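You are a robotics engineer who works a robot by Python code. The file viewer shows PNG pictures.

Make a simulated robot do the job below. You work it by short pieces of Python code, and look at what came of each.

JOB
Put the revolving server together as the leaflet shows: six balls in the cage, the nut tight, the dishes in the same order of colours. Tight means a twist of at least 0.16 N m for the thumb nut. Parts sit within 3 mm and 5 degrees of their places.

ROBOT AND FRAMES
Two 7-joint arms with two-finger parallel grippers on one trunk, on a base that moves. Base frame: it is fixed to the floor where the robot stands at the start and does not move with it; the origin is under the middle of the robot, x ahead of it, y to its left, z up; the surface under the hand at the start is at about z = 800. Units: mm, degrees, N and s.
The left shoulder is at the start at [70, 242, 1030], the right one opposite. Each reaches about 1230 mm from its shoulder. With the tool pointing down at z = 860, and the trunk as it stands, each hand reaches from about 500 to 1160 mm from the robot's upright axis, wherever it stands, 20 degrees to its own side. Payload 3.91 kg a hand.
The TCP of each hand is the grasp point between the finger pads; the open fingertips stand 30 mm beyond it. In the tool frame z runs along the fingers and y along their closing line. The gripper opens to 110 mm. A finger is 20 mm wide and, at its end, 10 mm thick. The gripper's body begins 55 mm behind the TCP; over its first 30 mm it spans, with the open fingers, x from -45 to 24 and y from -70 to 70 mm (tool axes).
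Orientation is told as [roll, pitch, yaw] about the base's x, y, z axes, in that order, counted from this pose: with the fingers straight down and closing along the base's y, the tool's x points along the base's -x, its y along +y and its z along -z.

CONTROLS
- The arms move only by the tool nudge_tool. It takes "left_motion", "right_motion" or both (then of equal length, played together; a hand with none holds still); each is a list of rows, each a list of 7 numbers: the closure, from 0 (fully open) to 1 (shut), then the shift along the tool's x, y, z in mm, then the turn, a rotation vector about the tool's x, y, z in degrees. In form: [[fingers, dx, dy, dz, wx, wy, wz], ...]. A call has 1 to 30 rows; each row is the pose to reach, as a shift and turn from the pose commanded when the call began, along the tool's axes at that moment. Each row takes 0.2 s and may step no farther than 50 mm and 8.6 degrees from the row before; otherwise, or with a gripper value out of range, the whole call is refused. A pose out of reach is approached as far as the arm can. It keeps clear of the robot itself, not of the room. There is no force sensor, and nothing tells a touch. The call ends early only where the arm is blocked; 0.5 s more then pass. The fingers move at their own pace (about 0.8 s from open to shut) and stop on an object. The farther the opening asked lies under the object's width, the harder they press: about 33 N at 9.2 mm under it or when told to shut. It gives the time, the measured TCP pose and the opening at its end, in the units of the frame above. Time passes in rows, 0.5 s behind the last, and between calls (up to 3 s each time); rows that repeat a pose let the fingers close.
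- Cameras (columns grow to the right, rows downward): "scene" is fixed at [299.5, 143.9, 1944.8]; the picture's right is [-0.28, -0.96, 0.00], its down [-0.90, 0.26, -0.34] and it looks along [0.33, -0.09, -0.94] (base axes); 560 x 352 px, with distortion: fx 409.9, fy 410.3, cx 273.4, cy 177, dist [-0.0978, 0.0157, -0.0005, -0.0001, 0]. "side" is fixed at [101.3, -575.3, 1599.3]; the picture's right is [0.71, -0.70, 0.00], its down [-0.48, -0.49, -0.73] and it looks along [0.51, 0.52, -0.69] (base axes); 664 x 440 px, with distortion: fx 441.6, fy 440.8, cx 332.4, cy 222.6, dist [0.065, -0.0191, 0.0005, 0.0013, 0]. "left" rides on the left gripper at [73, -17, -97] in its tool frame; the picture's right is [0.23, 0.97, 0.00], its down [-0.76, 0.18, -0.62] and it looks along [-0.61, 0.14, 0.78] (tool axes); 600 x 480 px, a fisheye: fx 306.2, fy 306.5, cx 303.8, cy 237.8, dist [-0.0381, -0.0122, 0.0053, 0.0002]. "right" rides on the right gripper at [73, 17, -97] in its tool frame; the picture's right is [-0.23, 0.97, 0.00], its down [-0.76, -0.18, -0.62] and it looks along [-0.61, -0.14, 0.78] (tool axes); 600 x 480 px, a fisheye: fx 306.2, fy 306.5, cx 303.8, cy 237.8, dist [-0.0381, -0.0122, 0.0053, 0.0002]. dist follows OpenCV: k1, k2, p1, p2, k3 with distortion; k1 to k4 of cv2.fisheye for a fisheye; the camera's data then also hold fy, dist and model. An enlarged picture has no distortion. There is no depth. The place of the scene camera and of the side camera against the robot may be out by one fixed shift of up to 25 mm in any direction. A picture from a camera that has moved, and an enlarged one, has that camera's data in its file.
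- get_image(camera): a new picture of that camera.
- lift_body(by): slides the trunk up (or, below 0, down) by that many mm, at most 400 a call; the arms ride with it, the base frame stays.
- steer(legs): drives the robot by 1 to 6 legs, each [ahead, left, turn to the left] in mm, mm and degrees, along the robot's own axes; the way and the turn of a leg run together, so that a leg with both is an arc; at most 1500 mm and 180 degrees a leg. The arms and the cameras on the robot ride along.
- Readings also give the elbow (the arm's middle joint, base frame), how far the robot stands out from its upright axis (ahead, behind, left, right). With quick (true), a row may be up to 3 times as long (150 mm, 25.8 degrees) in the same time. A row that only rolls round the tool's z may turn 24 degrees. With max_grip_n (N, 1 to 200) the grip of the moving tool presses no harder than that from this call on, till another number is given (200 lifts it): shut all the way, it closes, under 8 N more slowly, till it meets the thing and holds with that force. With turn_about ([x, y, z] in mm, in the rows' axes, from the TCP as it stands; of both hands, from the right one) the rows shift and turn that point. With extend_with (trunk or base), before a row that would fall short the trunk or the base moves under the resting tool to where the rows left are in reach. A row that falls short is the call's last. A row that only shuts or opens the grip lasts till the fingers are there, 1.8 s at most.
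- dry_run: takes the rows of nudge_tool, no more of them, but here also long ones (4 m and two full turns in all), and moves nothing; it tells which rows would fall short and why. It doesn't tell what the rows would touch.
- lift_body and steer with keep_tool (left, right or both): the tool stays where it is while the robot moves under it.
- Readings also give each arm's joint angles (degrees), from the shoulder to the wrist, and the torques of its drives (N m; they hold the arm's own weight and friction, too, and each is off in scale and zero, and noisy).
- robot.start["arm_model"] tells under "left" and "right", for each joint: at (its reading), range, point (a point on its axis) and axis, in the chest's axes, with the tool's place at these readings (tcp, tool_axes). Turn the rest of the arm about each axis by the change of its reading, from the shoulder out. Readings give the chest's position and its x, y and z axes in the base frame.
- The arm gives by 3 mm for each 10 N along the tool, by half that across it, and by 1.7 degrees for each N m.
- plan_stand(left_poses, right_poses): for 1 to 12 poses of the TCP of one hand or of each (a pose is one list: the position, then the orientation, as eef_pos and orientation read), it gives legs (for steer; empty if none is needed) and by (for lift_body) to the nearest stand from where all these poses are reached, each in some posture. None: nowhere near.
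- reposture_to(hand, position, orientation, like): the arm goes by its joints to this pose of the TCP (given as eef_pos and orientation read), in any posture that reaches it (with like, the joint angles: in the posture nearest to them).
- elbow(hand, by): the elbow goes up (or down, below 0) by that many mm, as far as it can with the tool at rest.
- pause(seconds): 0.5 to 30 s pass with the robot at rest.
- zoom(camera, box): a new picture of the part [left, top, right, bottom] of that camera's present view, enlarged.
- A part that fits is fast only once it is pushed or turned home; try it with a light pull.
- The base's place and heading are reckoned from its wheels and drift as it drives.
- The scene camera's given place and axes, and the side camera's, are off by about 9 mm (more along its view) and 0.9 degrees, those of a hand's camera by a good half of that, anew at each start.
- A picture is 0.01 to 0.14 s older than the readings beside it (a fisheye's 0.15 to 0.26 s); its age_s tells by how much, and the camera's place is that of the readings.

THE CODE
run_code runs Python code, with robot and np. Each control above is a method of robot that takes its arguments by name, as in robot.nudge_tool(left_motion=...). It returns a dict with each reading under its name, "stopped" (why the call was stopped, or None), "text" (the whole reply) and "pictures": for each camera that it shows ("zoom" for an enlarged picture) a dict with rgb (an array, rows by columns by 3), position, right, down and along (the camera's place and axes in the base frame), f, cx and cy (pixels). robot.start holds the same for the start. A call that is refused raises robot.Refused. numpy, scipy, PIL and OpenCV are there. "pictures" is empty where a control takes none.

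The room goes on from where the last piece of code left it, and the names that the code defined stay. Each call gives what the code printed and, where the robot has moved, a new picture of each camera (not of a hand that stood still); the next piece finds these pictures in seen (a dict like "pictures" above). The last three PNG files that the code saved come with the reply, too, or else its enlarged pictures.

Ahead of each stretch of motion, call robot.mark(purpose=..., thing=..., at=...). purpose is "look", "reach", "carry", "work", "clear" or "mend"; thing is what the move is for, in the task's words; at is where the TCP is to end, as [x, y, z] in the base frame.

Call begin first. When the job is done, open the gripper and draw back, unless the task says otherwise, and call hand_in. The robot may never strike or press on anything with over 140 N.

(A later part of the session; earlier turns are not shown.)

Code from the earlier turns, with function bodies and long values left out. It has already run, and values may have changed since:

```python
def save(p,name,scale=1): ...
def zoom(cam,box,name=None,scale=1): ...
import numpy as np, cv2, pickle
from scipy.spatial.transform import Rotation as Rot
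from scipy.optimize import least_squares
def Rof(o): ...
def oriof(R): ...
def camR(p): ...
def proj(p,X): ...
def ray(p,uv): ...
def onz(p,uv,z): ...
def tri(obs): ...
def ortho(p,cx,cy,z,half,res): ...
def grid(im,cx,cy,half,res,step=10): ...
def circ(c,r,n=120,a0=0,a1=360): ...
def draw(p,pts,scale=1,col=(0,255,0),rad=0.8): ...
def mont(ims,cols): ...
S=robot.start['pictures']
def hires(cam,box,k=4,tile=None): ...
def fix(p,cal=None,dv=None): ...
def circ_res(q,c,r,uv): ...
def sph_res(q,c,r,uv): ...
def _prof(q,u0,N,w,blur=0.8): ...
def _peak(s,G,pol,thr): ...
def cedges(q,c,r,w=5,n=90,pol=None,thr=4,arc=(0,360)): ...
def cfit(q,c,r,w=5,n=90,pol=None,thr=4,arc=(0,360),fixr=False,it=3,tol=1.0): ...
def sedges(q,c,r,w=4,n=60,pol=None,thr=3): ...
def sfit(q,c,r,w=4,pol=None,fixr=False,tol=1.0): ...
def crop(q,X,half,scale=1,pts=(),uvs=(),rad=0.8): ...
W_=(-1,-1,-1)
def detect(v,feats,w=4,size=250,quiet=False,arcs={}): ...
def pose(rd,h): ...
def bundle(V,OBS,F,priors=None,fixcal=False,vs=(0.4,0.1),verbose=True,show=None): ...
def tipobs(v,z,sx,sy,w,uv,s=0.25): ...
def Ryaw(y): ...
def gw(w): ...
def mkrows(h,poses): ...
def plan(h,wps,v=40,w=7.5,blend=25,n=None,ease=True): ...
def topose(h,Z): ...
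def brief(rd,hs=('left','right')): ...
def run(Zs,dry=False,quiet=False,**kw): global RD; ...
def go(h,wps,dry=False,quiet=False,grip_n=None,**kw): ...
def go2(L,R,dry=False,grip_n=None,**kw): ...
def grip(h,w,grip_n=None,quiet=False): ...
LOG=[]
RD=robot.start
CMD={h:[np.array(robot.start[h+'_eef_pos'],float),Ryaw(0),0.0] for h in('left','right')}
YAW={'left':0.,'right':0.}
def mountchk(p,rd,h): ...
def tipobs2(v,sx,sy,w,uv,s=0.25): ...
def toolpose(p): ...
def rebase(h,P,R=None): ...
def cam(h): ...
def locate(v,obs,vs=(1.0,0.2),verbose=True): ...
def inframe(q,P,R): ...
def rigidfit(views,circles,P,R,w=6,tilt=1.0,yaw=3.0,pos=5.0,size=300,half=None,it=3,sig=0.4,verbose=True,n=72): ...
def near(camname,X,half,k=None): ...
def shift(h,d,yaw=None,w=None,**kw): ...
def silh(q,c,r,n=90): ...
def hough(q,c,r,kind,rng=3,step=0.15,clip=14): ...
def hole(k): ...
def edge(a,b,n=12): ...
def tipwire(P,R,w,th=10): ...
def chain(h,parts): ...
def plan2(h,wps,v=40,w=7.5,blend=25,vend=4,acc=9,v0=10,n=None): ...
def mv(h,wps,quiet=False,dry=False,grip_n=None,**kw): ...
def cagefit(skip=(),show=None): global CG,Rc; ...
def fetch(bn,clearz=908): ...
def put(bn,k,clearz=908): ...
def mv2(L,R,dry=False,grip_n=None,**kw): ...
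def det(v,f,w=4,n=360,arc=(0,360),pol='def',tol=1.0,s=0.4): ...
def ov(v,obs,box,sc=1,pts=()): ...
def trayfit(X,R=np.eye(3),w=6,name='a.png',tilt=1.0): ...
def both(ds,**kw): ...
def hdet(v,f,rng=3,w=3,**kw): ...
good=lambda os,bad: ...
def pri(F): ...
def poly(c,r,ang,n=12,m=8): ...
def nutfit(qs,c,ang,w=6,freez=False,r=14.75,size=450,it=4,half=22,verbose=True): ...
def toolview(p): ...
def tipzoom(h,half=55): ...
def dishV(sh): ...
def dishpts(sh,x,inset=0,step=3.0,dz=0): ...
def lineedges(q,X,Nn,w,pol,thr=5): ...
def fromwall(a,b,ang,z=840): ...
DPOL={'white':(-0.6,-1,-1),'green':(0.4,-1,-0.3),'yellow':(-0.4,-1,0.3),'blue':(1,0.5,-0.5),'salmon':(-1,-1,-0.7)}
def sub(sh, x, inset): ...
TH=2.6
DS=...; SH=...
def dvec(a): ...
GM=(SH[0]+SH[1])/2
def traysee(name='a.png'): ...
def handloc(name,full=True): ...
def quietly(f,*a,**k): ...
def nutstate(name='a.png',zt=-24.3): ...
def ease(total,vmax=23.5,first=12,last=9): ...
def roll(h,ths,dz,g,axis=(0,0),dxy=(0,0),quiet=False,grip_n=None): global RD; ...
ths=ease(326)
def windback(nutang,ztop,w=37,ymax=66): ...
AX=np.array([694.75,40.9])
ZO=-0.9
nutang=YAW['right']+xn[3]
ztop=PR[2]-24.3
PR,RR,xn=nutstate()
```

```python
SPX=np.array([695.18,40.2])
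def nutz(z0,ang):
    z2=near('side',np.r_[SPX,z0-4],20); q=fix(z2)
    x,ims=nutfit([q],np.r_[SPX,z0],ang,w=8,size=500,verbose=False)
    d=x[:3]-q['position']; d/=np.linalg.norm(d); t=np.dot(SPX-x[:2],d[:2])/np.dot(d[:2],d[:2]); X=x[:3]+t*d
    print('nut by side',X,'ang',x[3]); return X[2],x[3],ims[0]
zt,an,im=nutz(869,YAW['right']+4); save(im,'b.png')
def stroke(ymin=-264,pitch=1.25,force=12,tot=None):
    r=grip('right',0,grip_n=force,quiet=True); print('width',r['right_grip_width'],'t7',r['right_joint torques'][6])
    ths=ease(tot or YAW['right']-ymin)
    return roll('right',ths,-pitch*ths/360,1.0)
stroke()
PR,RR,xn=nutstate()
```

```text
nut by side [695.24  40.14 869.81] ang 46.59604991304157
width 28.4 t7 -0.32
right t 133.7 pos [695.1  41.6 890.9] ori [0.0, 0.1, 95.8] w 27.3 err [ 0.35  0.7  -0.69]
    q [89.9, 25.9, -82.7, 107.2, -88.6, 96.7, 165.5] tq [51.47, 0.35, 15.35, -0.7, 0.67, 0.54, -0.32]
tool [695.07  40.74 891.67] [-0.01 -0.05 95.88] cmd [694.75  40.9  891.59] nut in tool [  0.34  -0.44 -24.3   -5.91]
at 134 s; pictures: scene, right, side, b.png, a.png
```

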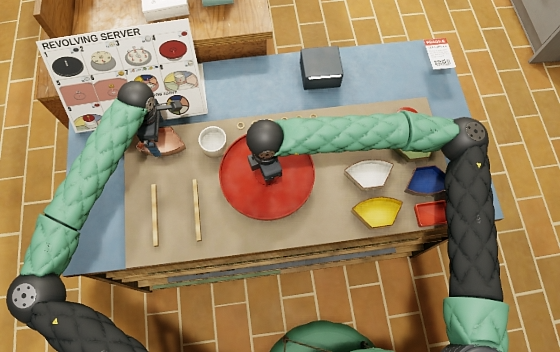

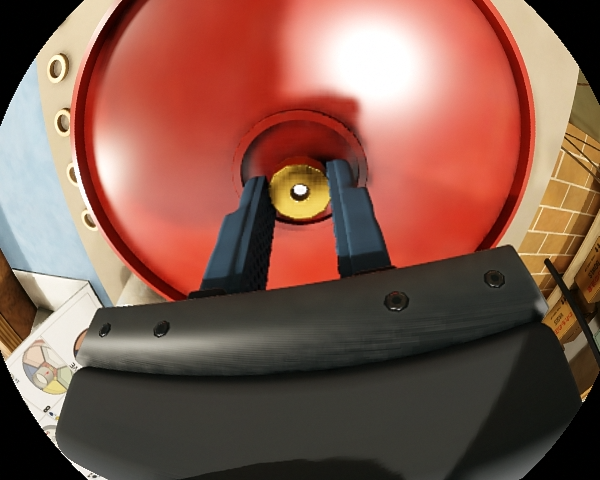

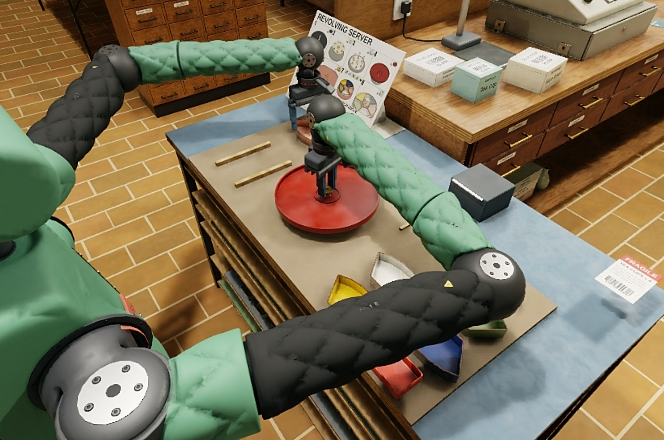

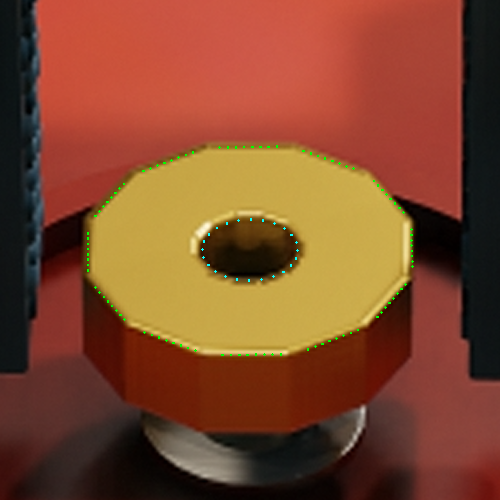

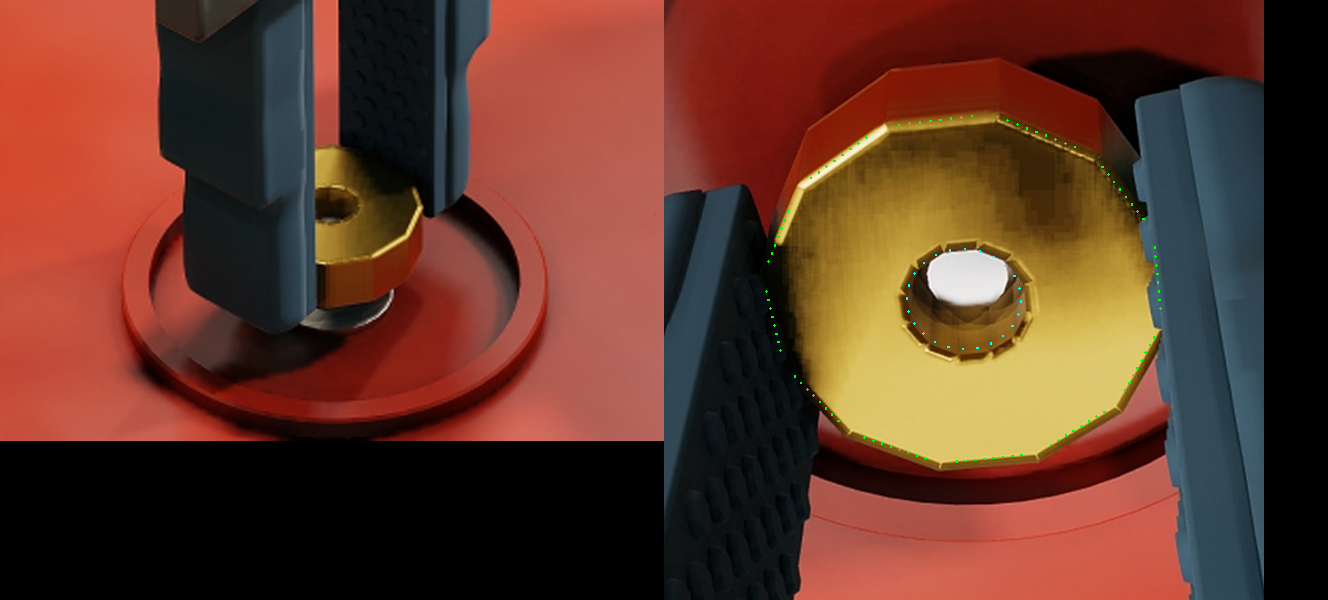

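```python
ZO=-0.6
windback(YAW['right']+xn[3]-1.5,868.75)
zt,an,im=nutz(868.8,YAW['right']); save(im,'b.png')
stroke(force=14)
PR,RR,xn=nutstate()
```

```text
right t 137.8 pos [696.7  41.1 893.5] ori [-0.1, 0.1, 58.7] w 37.4 err [1.95 0.2  1.05]
    q [88.2, 25.7, -80.9, 107.1, -89.7, 98.3, -157.4] tq [50.67, -1.23, 14.72, -1.27, 0.38, 0.12, -0.23]
nut by side [695.17  40.21 868.76] ang 56.303857021145895
width 28.5 t7 -0.36
right t 142.3 pos [696.5  40.6 891.5] ori [0.0, 0.2, 96.0] w 27.5 err [ 1.75 -0.3   0.17]
    q [90.0, 25.8, -82.7, 107.0, -88.5, 97.0, 165.2] tq [50.44, -2.08, 13.8, -1.75, 0.51, 0.02, -0.32]
tool [696.23  37.57 887.17] [ 0.23 -1.27 95.98] cmd [694.75  40.9  891.33] nut in tool [  0.59  -0.15 -24.3    7.32]
at 142 s; pictures: scene, side, b.png, a.png
```

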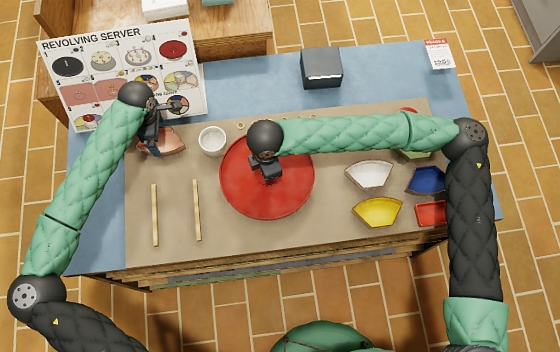

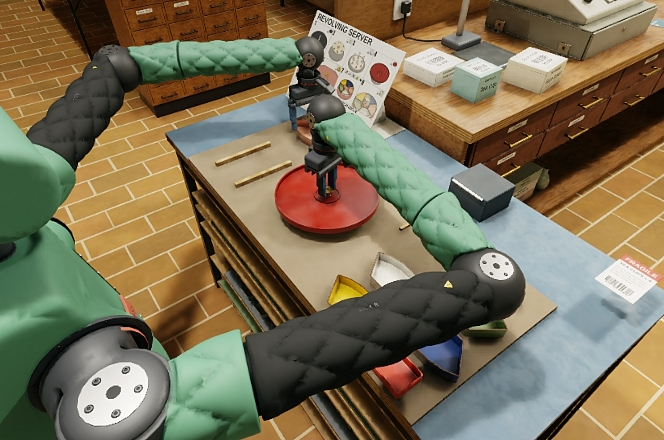

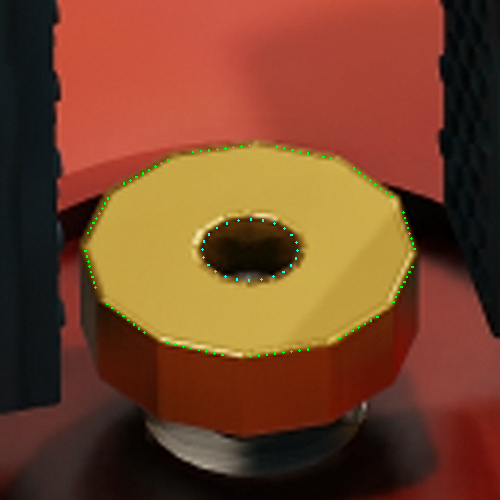

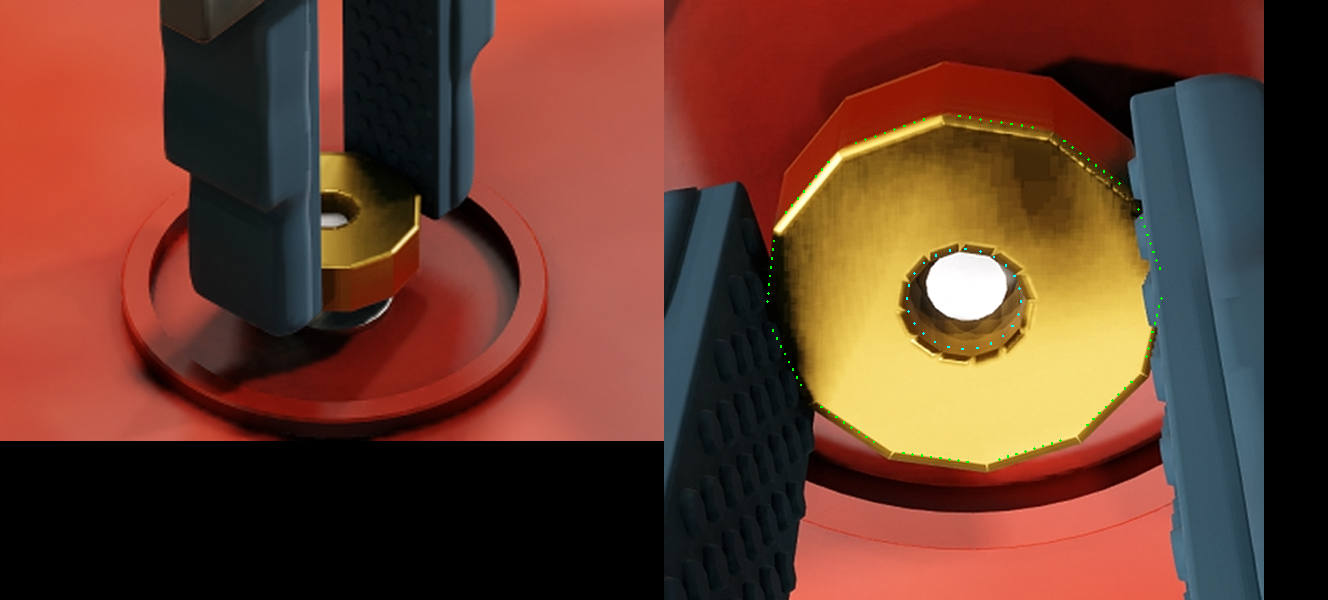

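```python
def nutang_hand():
    z3=tipzoom('right',60); best=None
    for a0 in(-10,0,10):
        xn,ims=nutfit([toolview(z3)],[0.5,-0.1,-24.0],a0,w=12,size=600,verbose=False)
        X,Nn=poly(xn[:3],14.75,xn[3]); u,N,ok=lineedges(toolview(z3),X,Nn,6,(-1,-1,0)); e=np.minimum(np.abs(np.sum((proj(toolview(z3),X)-u)*N,1)),3); e[~ok]=3
        if best is None or e.mean()<best[0]: best=(e.mean(),xn,ims[0])
    print('nut in tool',best[1]); return best[1],best[2]
AX=np.array([694.6,40.8])
windback(YAW['right']+xn[3]+1,867.65)
zt,an,im=nutz(867.7,YAW['right'])
stroke(force=14)
xn,im2=nutang_hand(); save(mont([im,im2],2),'a.png')
```

```text
right t 146.3 pos [695.8  40.1 890. ] ori [0.0, -0.1, 44.3] w 37.3 err [ 1.2  -0.7  -1.35]
    q [87.9, 25.7, -80.4, 107.2, -89.9, 98.7, -143.1] tq [51.27, -1.47, 14.85, -1.41, 0.37, 0.12, -0.13]
nut by side [695.24  40.14 867.65] ang 46.00727347348577
width 28.0 t7 -0.24
right t 150.5 pos [695.8  40.8 890. ] ori [-0.2, -0.1, 96.0] w 27.3 err [ 1.2   0.   -0.28]
    q [90.0, 25.8, -82.3, 107.1, -88.5, 97.1, 165.3] tq [49.56, -1.99, 14.25, -1.35, 0.65, 0.4, -0.37]
nut in tool [ -0.26  -0.14 -24.    -6.53]
at 150 s; pictures: scene, side, a.png
```

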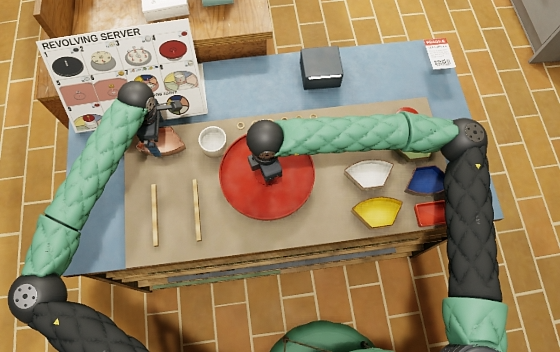

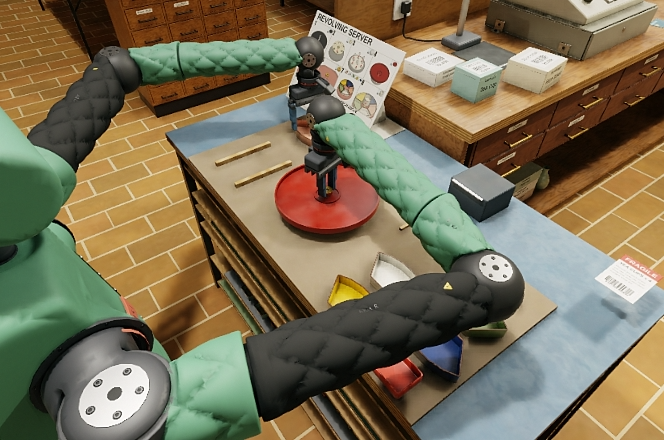

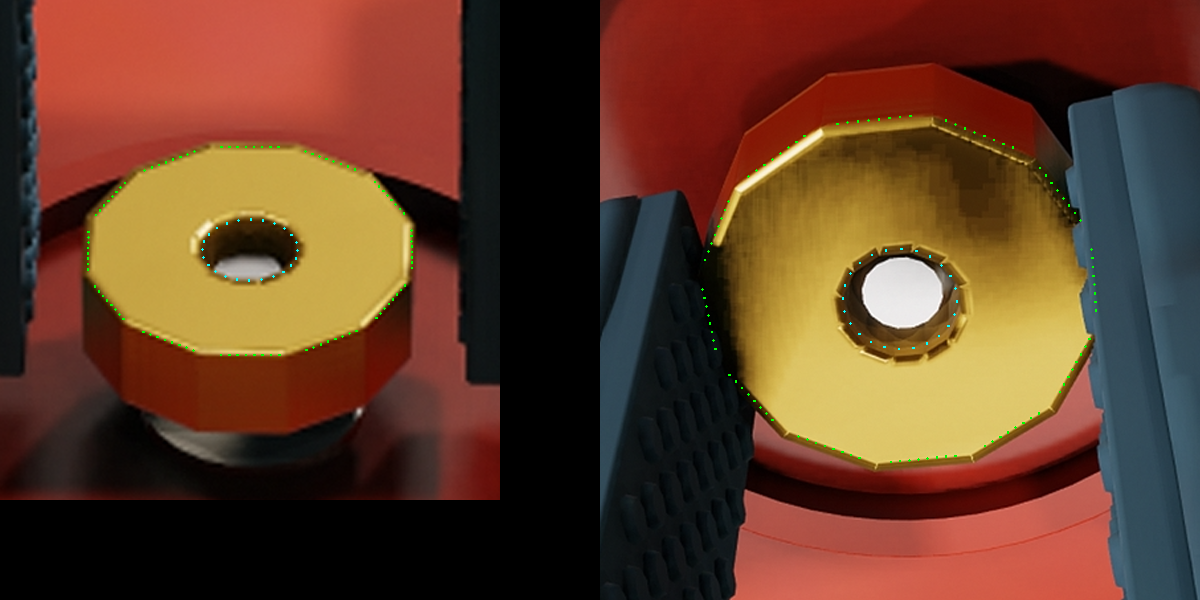

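```python
windback(YAW['right']+xn[3]-2,866.6)
zt,an,im=nutz(866.6,YAW['right'])
stroke(force=14,tot=min(YAW['right']+264,(zt-865.6)/1.25*360+12))
xn,im2=nutang_hand(); save(mont([im,im2],2),'a.png')
```

```text
right t 154.4 pos [694.  40. 891.] ori [0.0, 0.2, 57.5] w 37.3 err [-0.6 -0.8  0.7]
    q [87.8, 25.6, -80.3, 107.1, -89.8, 98.8, -156.1] tq [51.58, -1.77, 15.07, -1.33, 0.35, 0.07, -0.28]
nut by side [695.15  40.23 866.63] ang 56.319795445410655
width 28.1 t7 -0.18
right t 159.1 pos [697.8  39.8 889.9] ori [0.0, -0.2, 109.6] w 28.3 err [ 3.2  -1.    0.67]
    q [88.4, 25.7, -80.4, 107.0, -89.4, 98.6, 151.6] tq [50.1, -1.7, 13.68, -1.1, 0.51, 0.12, -0.37]
nut in tool [  0.04  -0.37 -24.    14.86]
at 159 s; pictures: scene, right, side, a.png
```

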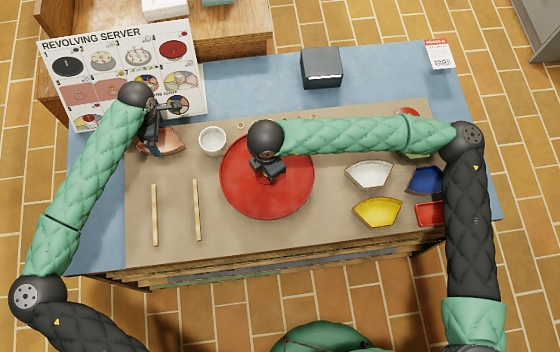

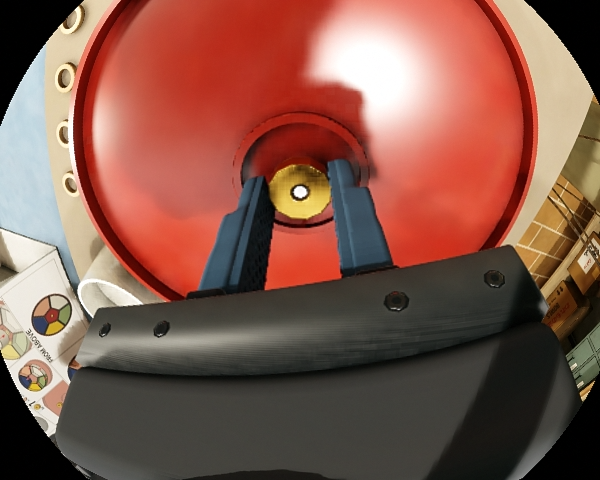

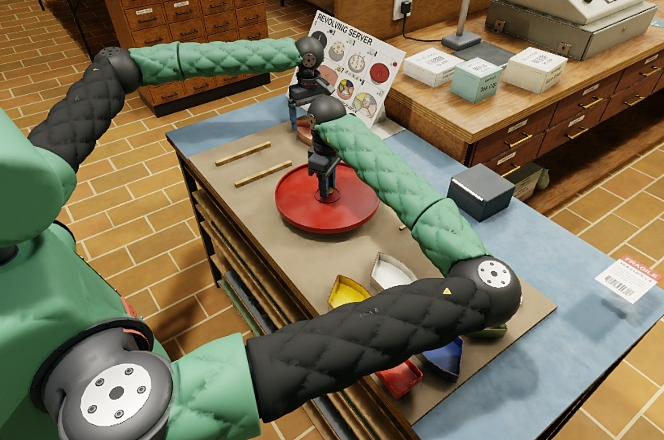

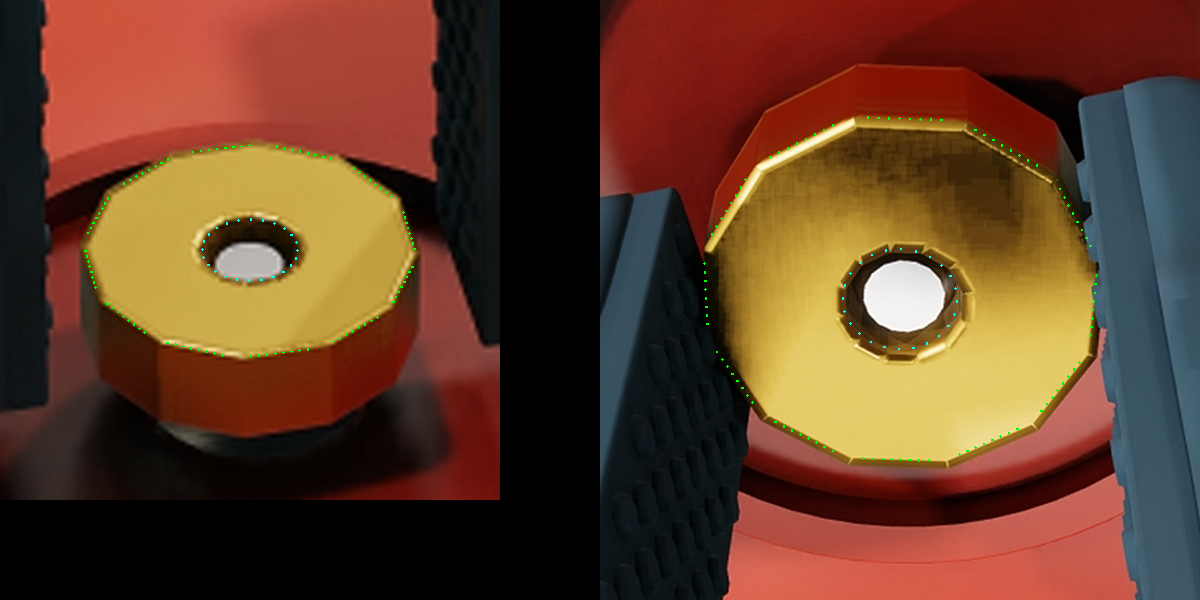

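```python
windback(YAW['right']+xn[3],865.6,ymax=66)
zt,an,im=nutz(865.6,YAW['right'])
xn,im2=nutang_hand(); save(mont([im,im2],2),'a.png')
print([l['right_joint torques'][6] for l in LOG[-22:]])
```

```text
right t 163.5 pos [696.3  41.  889. ] ori [0.1, 0.1, 64.5] w 37.0 err [ 1.7  0.2 -0.3]
    q [87.4, 25.4, -79.5, 107.0, -90.0, 99.6, -163.3] tq [51.03, -1.15, 14.66, -1.3, 0.27, 0.05, -0.25]
nut by side [695.94  39.47 866.01] ang 64.32426876023145
nut in tool [  0.31  -1.4  -24.     0.83]
[-0.25, -0.26, -0.3, -0.39, -0.33, -0.16, -0.32, -0.32, -0.3, -0.23, -0.36, -0.32, -0.31, -0.13, -0.24, -0.37, -0.28, -0.28, -0.18, -0.37, -0.31, -0.25]
at 164 s; pictures: scene, right, side, a.png
```

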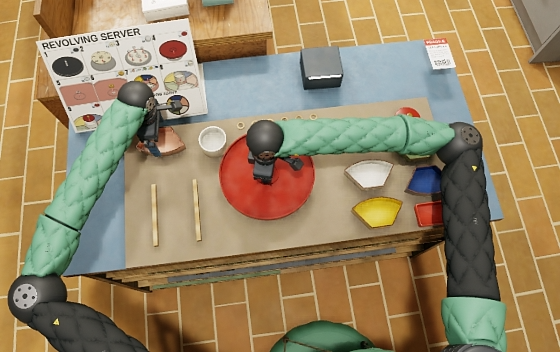

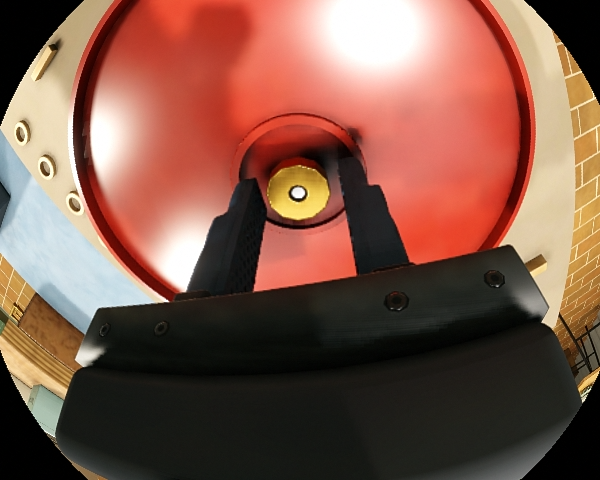

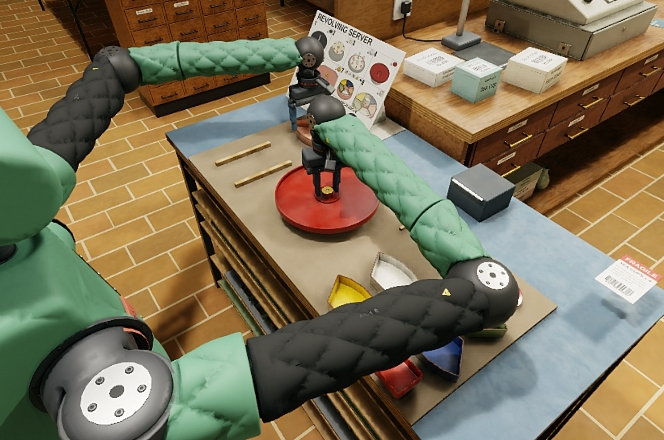

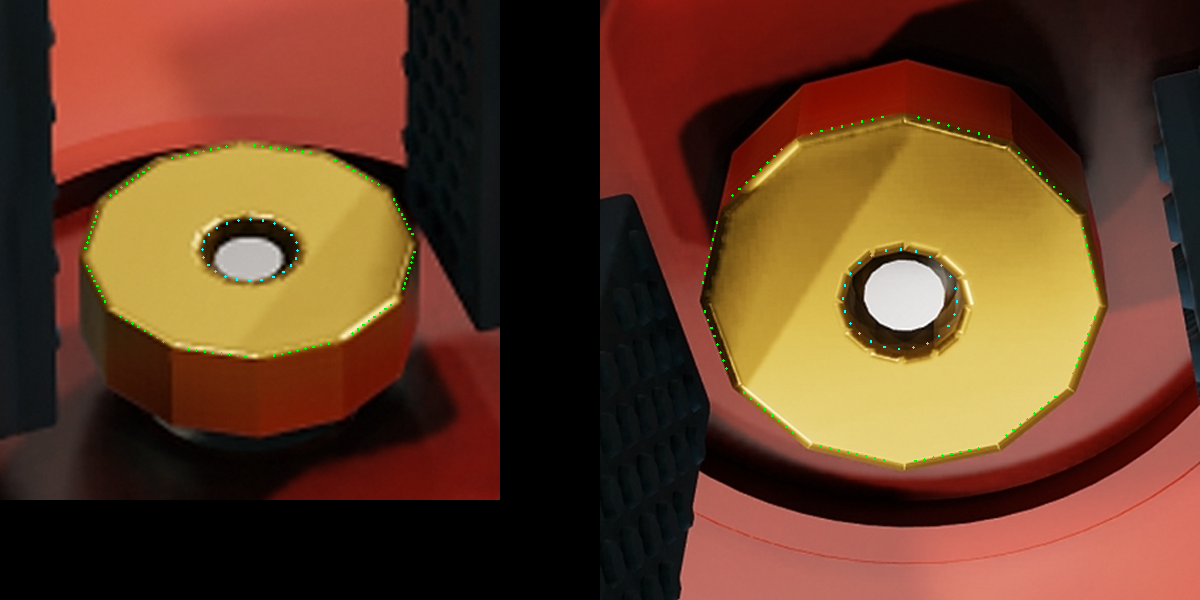

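```python
Tp2,TR2,_=traysee()
zs=near('side',np.r_[SPX,863],14)
u=proj(toolview({**S['right'],'cam':'right'}),np.array([0.3,-1.4,-24.])); zh=zoom('right',np.round([u[0]-18,u[1]-18,u[0]+18,u[1]+18])); zh['cam']='right'
zb=near('side',np.r_[SPX[0]-60,SPX[1]-60,825],70)
q=fix(zs)
c1=cfit(q,np.r_[695.9,39.5,865.17],2.93,4,pol=W_); print('spindle top',c1[0],c1[1],len(c1[2]))
save(mont([zs['rgb'],zh['rgb']],2),'a.png',1.3); save(np.clip(255*(zb['rgb']/255.)**0.5,0,255).astype(np.uint8),'b.png',1.6)
```

```text
inliers 159 / 166 rms 0.24
  inliers 81 / 89 rms 0.23
  inliers 69 / 73 rms 0.27
P [695.98  39.41 849.59] rot [-0.    0.07 -0.  ]
spindle top [695.78  39.48 865.17] 2.96157545021884 90
at 164 s; pictures: a.png, b.png
```

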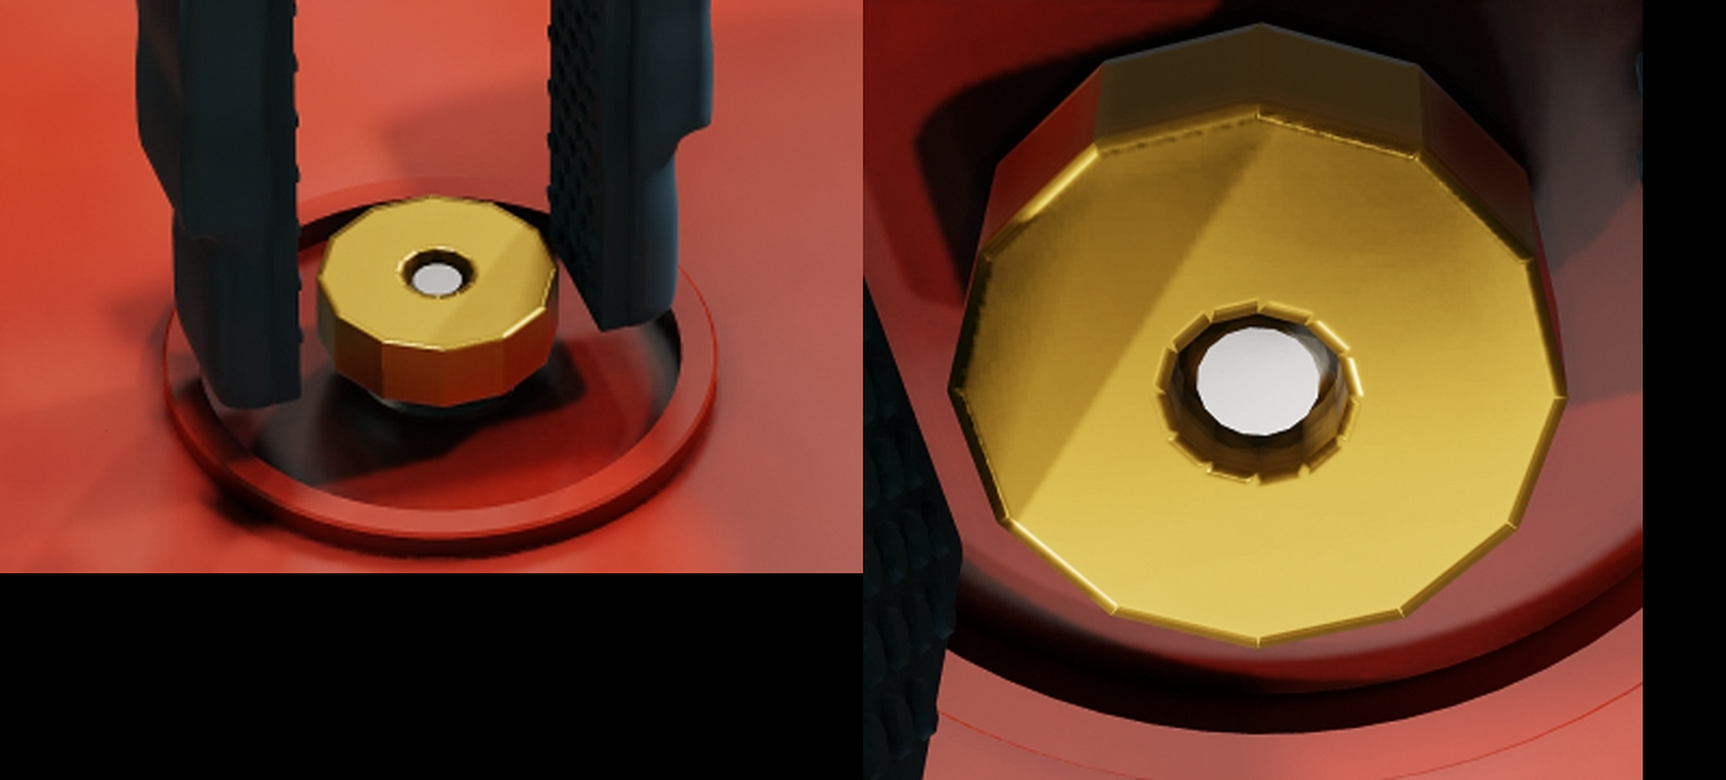

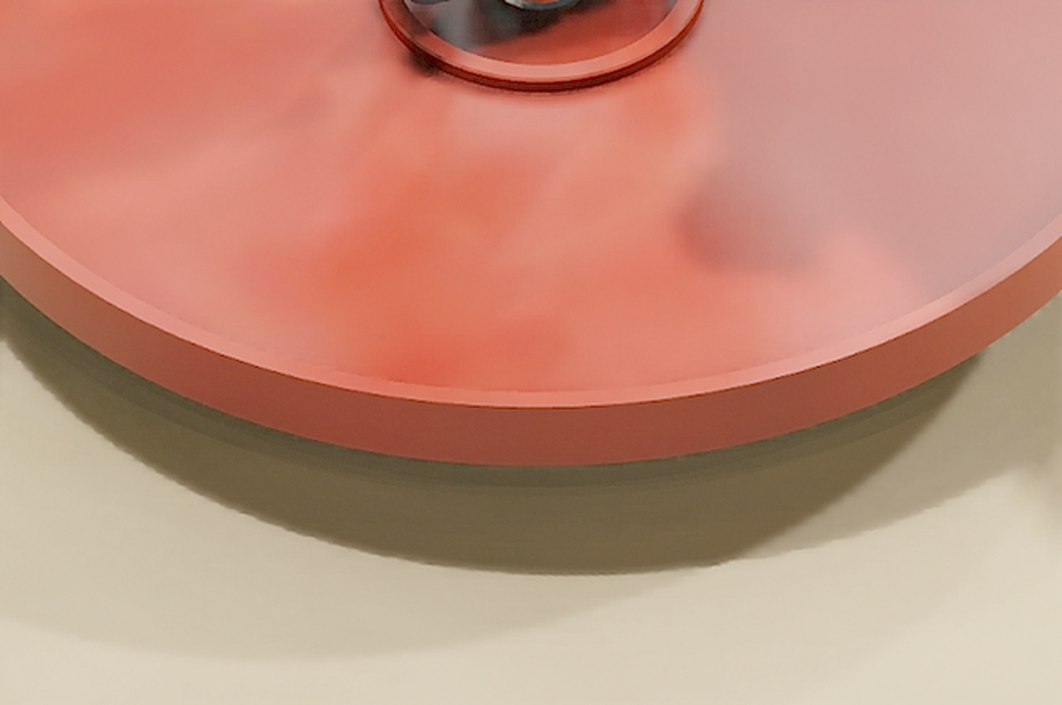

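```python
def angles(save_as=None):
    u=proj(toolview({**S['right'],'cam':'right'}),np.array([0.3,-0.5,-24.])); z=zoom('right',np.round([u[0]-42,u[1]-42,u[0]+42,u[1]+42])); z['cam']='right'
    q=toolview(z)
    # spindle tip
    c,s=hough(q,[0.5,-0.5,-24.9],2.93,'c',3,clip=60); c,r,uv,e=cfit(q,c,2.93,3,n=240,pol=W_,tol=2.5)
    P=onz(q,uv,c[2])-c; a=np.arctan2(P[:,1],P[:,0]); rr=np.hypot(P[:,0],P[:,1])
    A=np.c_[np.ones_like(a),np.cos(a),np.sin(a),np.cos(2*a),np.sin(2*a),np.cos(16*a),np.sin(16*a)]; k=np.linalg.lstsq(A,rr,rcond=None)[0]
    asp=np.degrees(np.arctan2(k[6],k[5]))/16; amp=np.hypot(k[5],k[6])
    best=None
    for a0 in(-10,0,10):
        xn,ims=nutfit([q],[c[0],c[1],-24.0],a0,w=12,size=600,verbose=False)
        X,Nn=poly(xn[:3],14.75,xn[3]); u_,N,ok=lineedges(q,X,Nn,6,(-1,-1,0)); e=np.minimum(np.abs(np.sum((proj(q,X)-u_)*N,1)),3); e[~ok]=3
        if best is None or e.mean()<best[0]: best=(e.mean(),xn)
    an=best[1][3]
    print('yaw %.1f  spindle abs %.1f (mod 22.5, amp %.3f)  nut rel %.1f abs %.1f (mod 30)  axis in tool'%(YAW['right'],(YAW['right']+asp)%22.5,amp,an,(YAW['right']+an)%30),c[:2])
    return z['rgb']
ims=[angles()]
d=Rot.from_euler('z',YAW['right'],degrees=True).apply([0,-1.1,0])
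mv('right',[(CMD['right'][0]+d,None,33)],v=2,v0=2,acc=1,vend=2)
r=grip('right',0,grip_n=25); ims.append(angles())
r=roll('right',np.array([2.,4,6]),0,1.0); ims.append(angles())
save(mont(ims,3),'a.png')
```

```text
yaw 64.6  spindle abs 13.3 (mod 22.5, amp 0.021)  nut rel 1.2 abs 5.8 (mod 30)  axis in tool [ 0.51 -1.14]
right t 164.4 pos [695.7  40.3 889. ] ori [0.1, 0.2, 64.4] w 33.3 err [ 0.11 -0.03 -0.3 ]
    q [87.4, 25.5, -79.5, 106.8, -89.9, 99.7, -163.4] tq [51.57, -1.24, 14.83, -1.27, 0.3, 0.13, -0.26]
right t 165.2 pos [695.6  40.2 888.6] ori [0.2, 0.0, 64.5] w 28.2 err [ 0.01 -0.13 -0.7 ]
    q [87.3, 25.6, -79.4, 107.0, -90.0, 99.4, -163.3] tq [52.06, -2.28, 15.02, -1.31, 0.63, 0.1, -0.26]
yaw 64.6  spindle abs 11.9 (mod 22.5, amp 0.022)  nut rel 1.0 abs 5.5 (mod 30)  axis in tool [ 0.73 -0.19]
right t 166.1 pos [695.7  40.6 888.8] ori [0.1, 0.2, 58.6] w 27.4 err [ 0.11  0.27 -0.5 ]
    q [87.3, 25.5, -79.5, 106.8, -90.0, 99.6, -157.6] tq [52.62, 0.24, 15.08, -2.8, -0.32, 0.18, -0.51]
yaw 58.6  spindle abs 10.2 (mod 22.5, amp 0.021)  nut rel 3.8 abs 2.3 (mod 30)  axis in tool [ 0.45 -0.15]
at 166 s; pictures: scene, right, side, a.png
```

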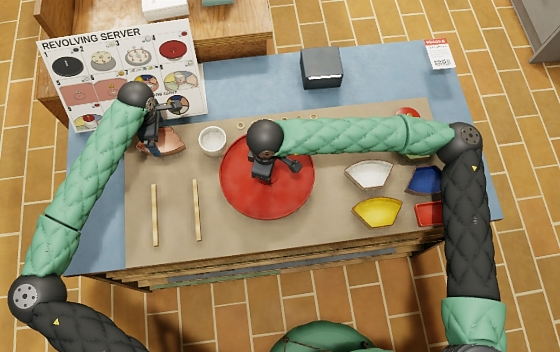

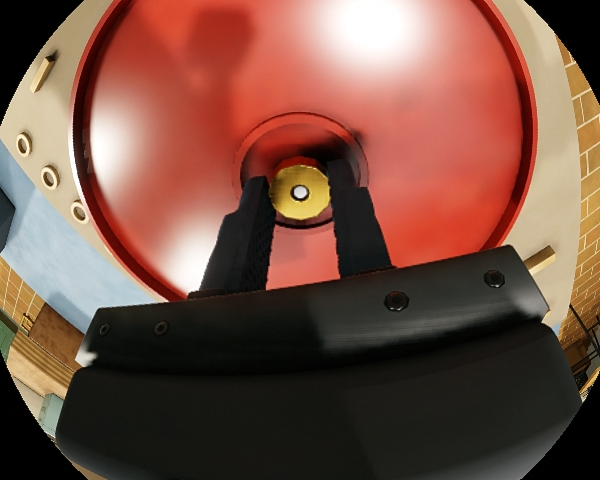

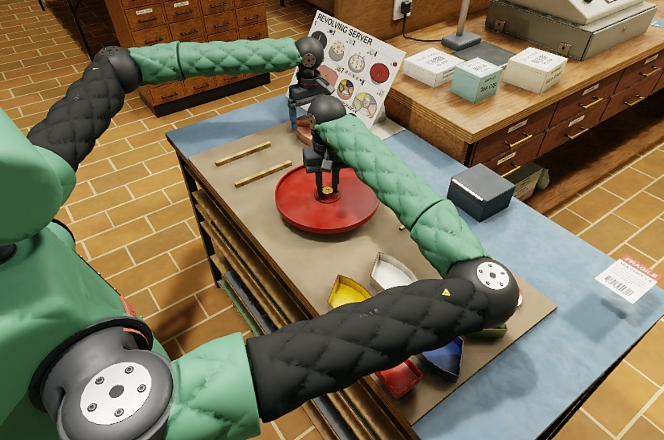

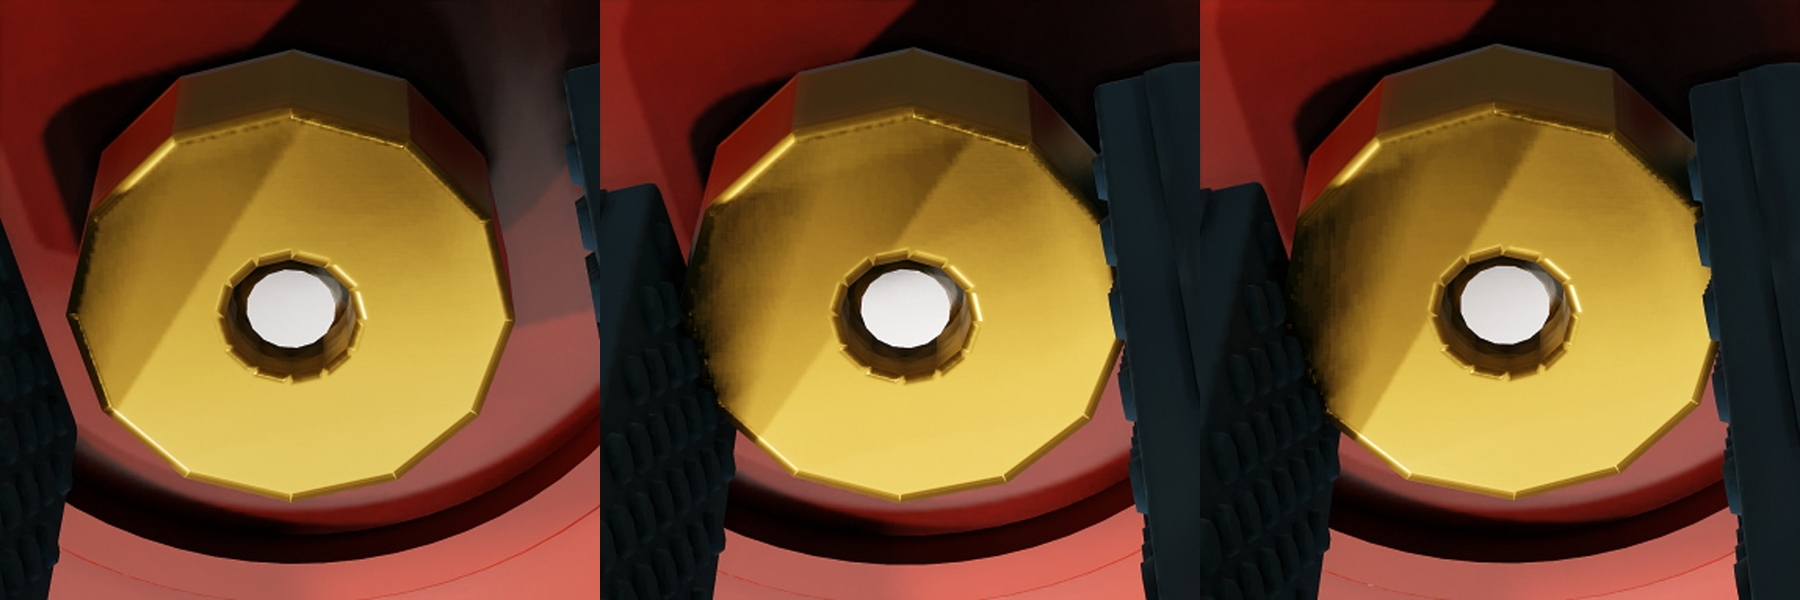

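```python
r=roll('right',np.array([0.,0.,2,4,6,8,10]),np.array([-1.8,-3.5,-3.5,-3.5,-3.5,-3.5,-3.5]),1.0,grip_n=200)
im=angles()
t=[robot.pause(seconds=0.5)['right_joint torques'][6] for i in range(2)]; print(t)
save(im,'a.png')
```

```text
right t 167.7 pos [696.   40.  887.8] ori [-0.1, 0.1, 49.6] w 28.1 err [ 0.41 -0.33  2.  ]
    q [87.3, 25.4, -79.5, 106.9, -90.2, 99.6, -148.5] tq [48.03, -0.71, 12.03, -1.85, 0.28, 0.06, 0.13]
yaw 48.6  spindle abs 8.9 (mod 22.5, amp 0.020)  nut rel 12.5 abs 1.1 (mod 30)  axis in tool [ 0.33 -0.23]
[0.3, 0.27]
at 169 s; pictures: scene, right, side, a.png
```

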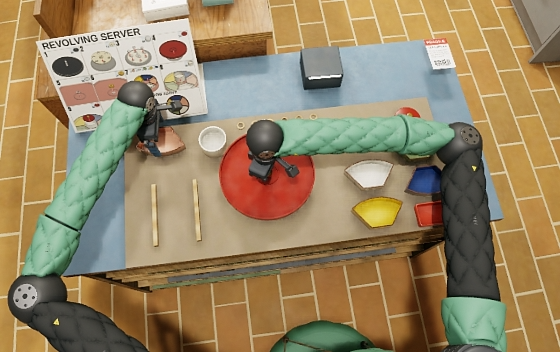

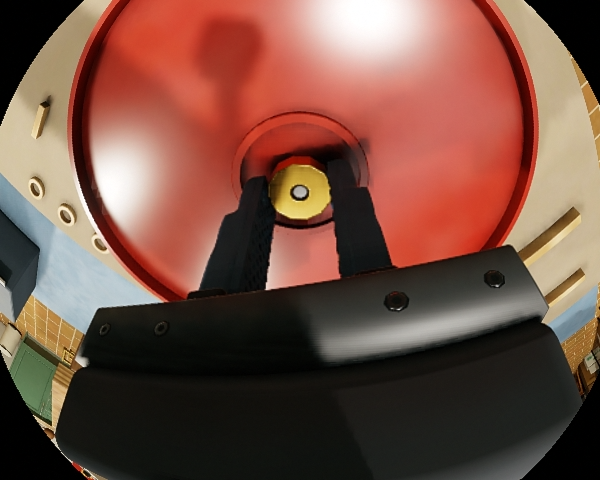

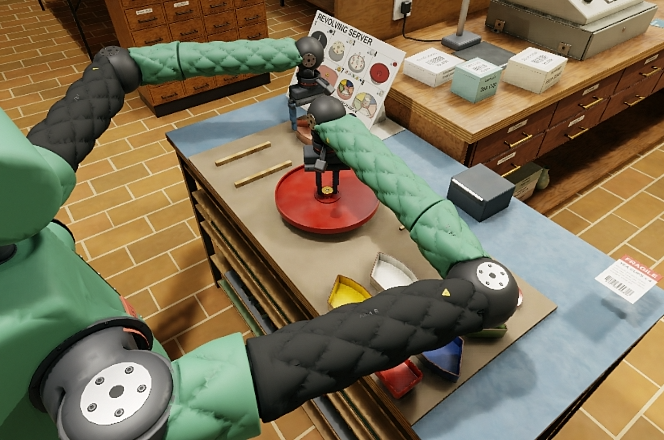

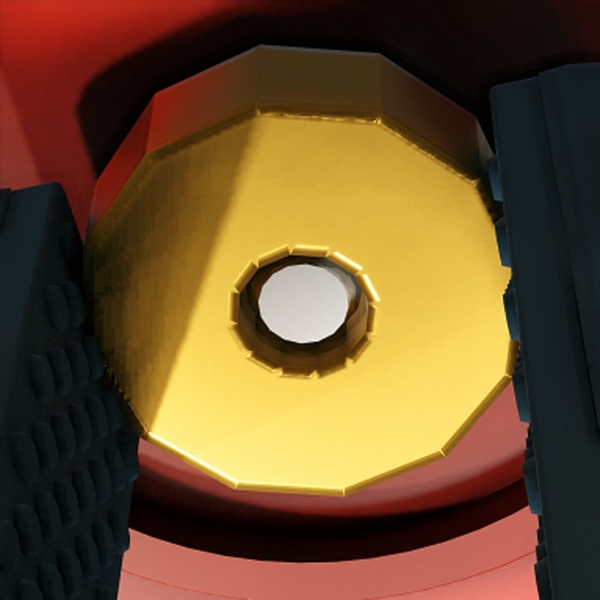

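```python
def dishfit(qs,x,name,w=8,freez=False,size=500,it=4,verbose=True,pol=None):
    x=np.array(x,float); x0=x.copy()
    for i in range(it):
        X,Nn=sub(SH,x,TH); E=[lineedges(q,X,Nn,max(3,w/(1+i)),pol or DPOL[name]) for q in qs]
        def res(x):
            X=sub(SH,x,TH)[0]; return np.concatenate([np.sum((proj(q,X)-u)*N,1)[ok] for q,(u,N,ok) in zip(qs,E)]+[[(x[2]-x0[2])*(0.3 if freez else 300)]])
        s=least_squares(res,x,loss='cauchy',f_scale=2.0 if i<2 else 0.8); x=s.x
    if verbose: print(name,x,'med %.2f'%np.median(np.abs(s.fun)),'inl',int((np.abs(s.fun)<1.2).sum()),'/',len(s.fun))
    c=x[:3]+88*dvec(x[3])
    return x,[crop(q,c,88,size,pts=[sub(SH,x,TH)[0]],rad=1.1) for q in qs]
def dishscore(q,x,name):
    if 'fl' not in q: q['fl']=cv2.GaussianBlur(q['rgb'].astype(np.float32),(0,0),0.8)
    X,Nn=sub(SH,x,TH); pol=np.array(DPOL[name],float); pol/=np.linalg.norm(pol)
    g=lambda X:cv2.remap(q['fl'],*[proj(q,X)[None,:,k].astype(np.float32) for k in(0,1)],cv2.INTER_LINEAR)[0]@pol
    return np.clip(g(X+0.6*Nn)-g(X-0.6*Nn),-10,40).mean()
def dishsearch(qs,x,name,rng=3,st=0.6):
    a=np.arange(-rng,rng+1e-6,st); best=max(((sum(dishscore(q,x+[dx,dy,0,0],name) for q in qs),dx,dy) for dx in a for dy in a))
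    return x+[best[1],best[2],0,0]
def toframe(x,P,yaw):
    return np.r_[Rot.from_euler('z',-yaw,degrees=True).apply(x[:3]-P),x[3]-yaw]
def handdish(h,name,xt,freez=True):
    """dish pose in the level tool frame; prints the grasp centre's offset"""
    p=hires(h,[175,0,435,300],tile=(130,150)); q=toolview(p)
    x=dishsearch([q],np.array(xt,float),name); x,ims=dishfit([q],x,name,freez=freez,size=700)
    g=x[:3]+GM*dvec(x[3]); print('  grasp centre in tool',g,'angle',(x[3]+180)%360-180); return x,g,ims[0]
xt,g,im=handdish('left','salmon',toframe(DS['salmon'],CMD['left'][0],YAW['left'])); save(im,'a.png')
```

```text
salmon [ -0.55 -85.04 -45.5   89.98] med 0.20 inl 82 / 86
  grasp centre in tool [ -0.52   0.12 -45.5 ] angle 89.98226492478568
at 169 s; pictures: a.png
```

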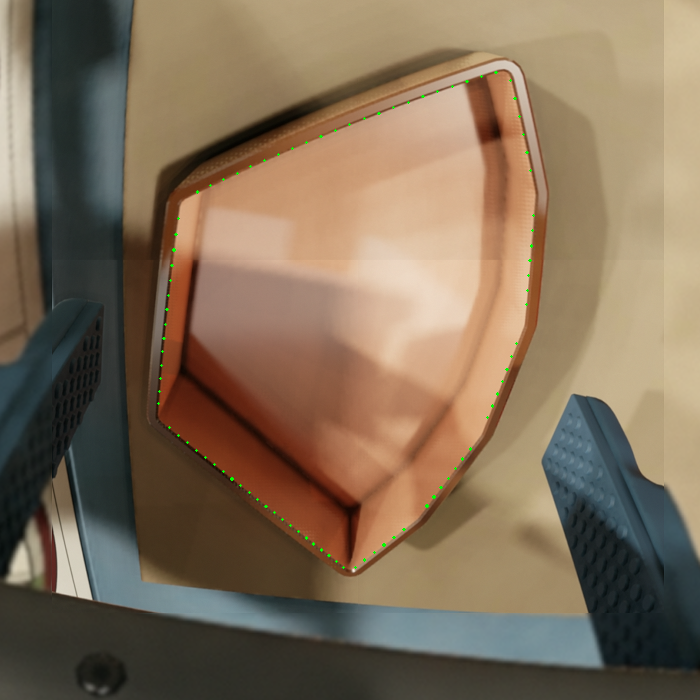

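```python
p0=CMD['right'][0].copy()
robot.mark(purpose='clear',thing='thumb nut',at=[p0[0],p0[1],925])
roll('right',np.array([0.,0.]),np.array([2.5,3.5]),gw(36),quiet=True)
gwh=DS['white'][:3]+GM*dvec(DS['white'][3]); yw=DS['white'][3]-90
Rw=[((p0[0],p0[1],925),YAW['right'],38),((gwh[0],gwh[1],925),yw,98),((gwh[0],gwh[1],884),yw,98)]
pl=CMD['left'][0]+Rot.from_euler('z',YAW['left'],degrees=True).apply([g[0],g[1],0])+[0,0,-30]
Lw=[(pl,None,98)]
r=mv2(Lw,Rw,dry=True,blend=[14,20],w=17)
if 'every row is in reach' in r['text']:
    robot.mark(purpose='reach',thing='salmon dish',at=list(pl))
    mv2(Lw,Rw,blend=[14,20],w=17,v=40)
    grip('left',0,grip_n=20)
    xs,gs_,im=handdish('left','salmon',[0,-85.1,-15.5,90])
    z2=near('side',np.r_[696,39.5,858],30)
    save(mont([im,z2['rgb']],2),'a.png')
```

```text
every row is in reach
Traceback (most recent call last):
  File "code86", line 12, in <module>
    mv2(Lw,Rw,blend=[14,20],w=17,v=40)
    ~~~^^^^^^^^^^^^^^^^^^^^^^^^^^^^^^^
  File "code38", line 4, in mv2
    return run({'left':plan2('left',L,n=n,**kw),'right':plan2('right',R,n=n,**kw)},dry,**ex)
Refused: row 3 steps farther than a row can; nothing moved
at 170 s; pictures: scene, right, side
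```

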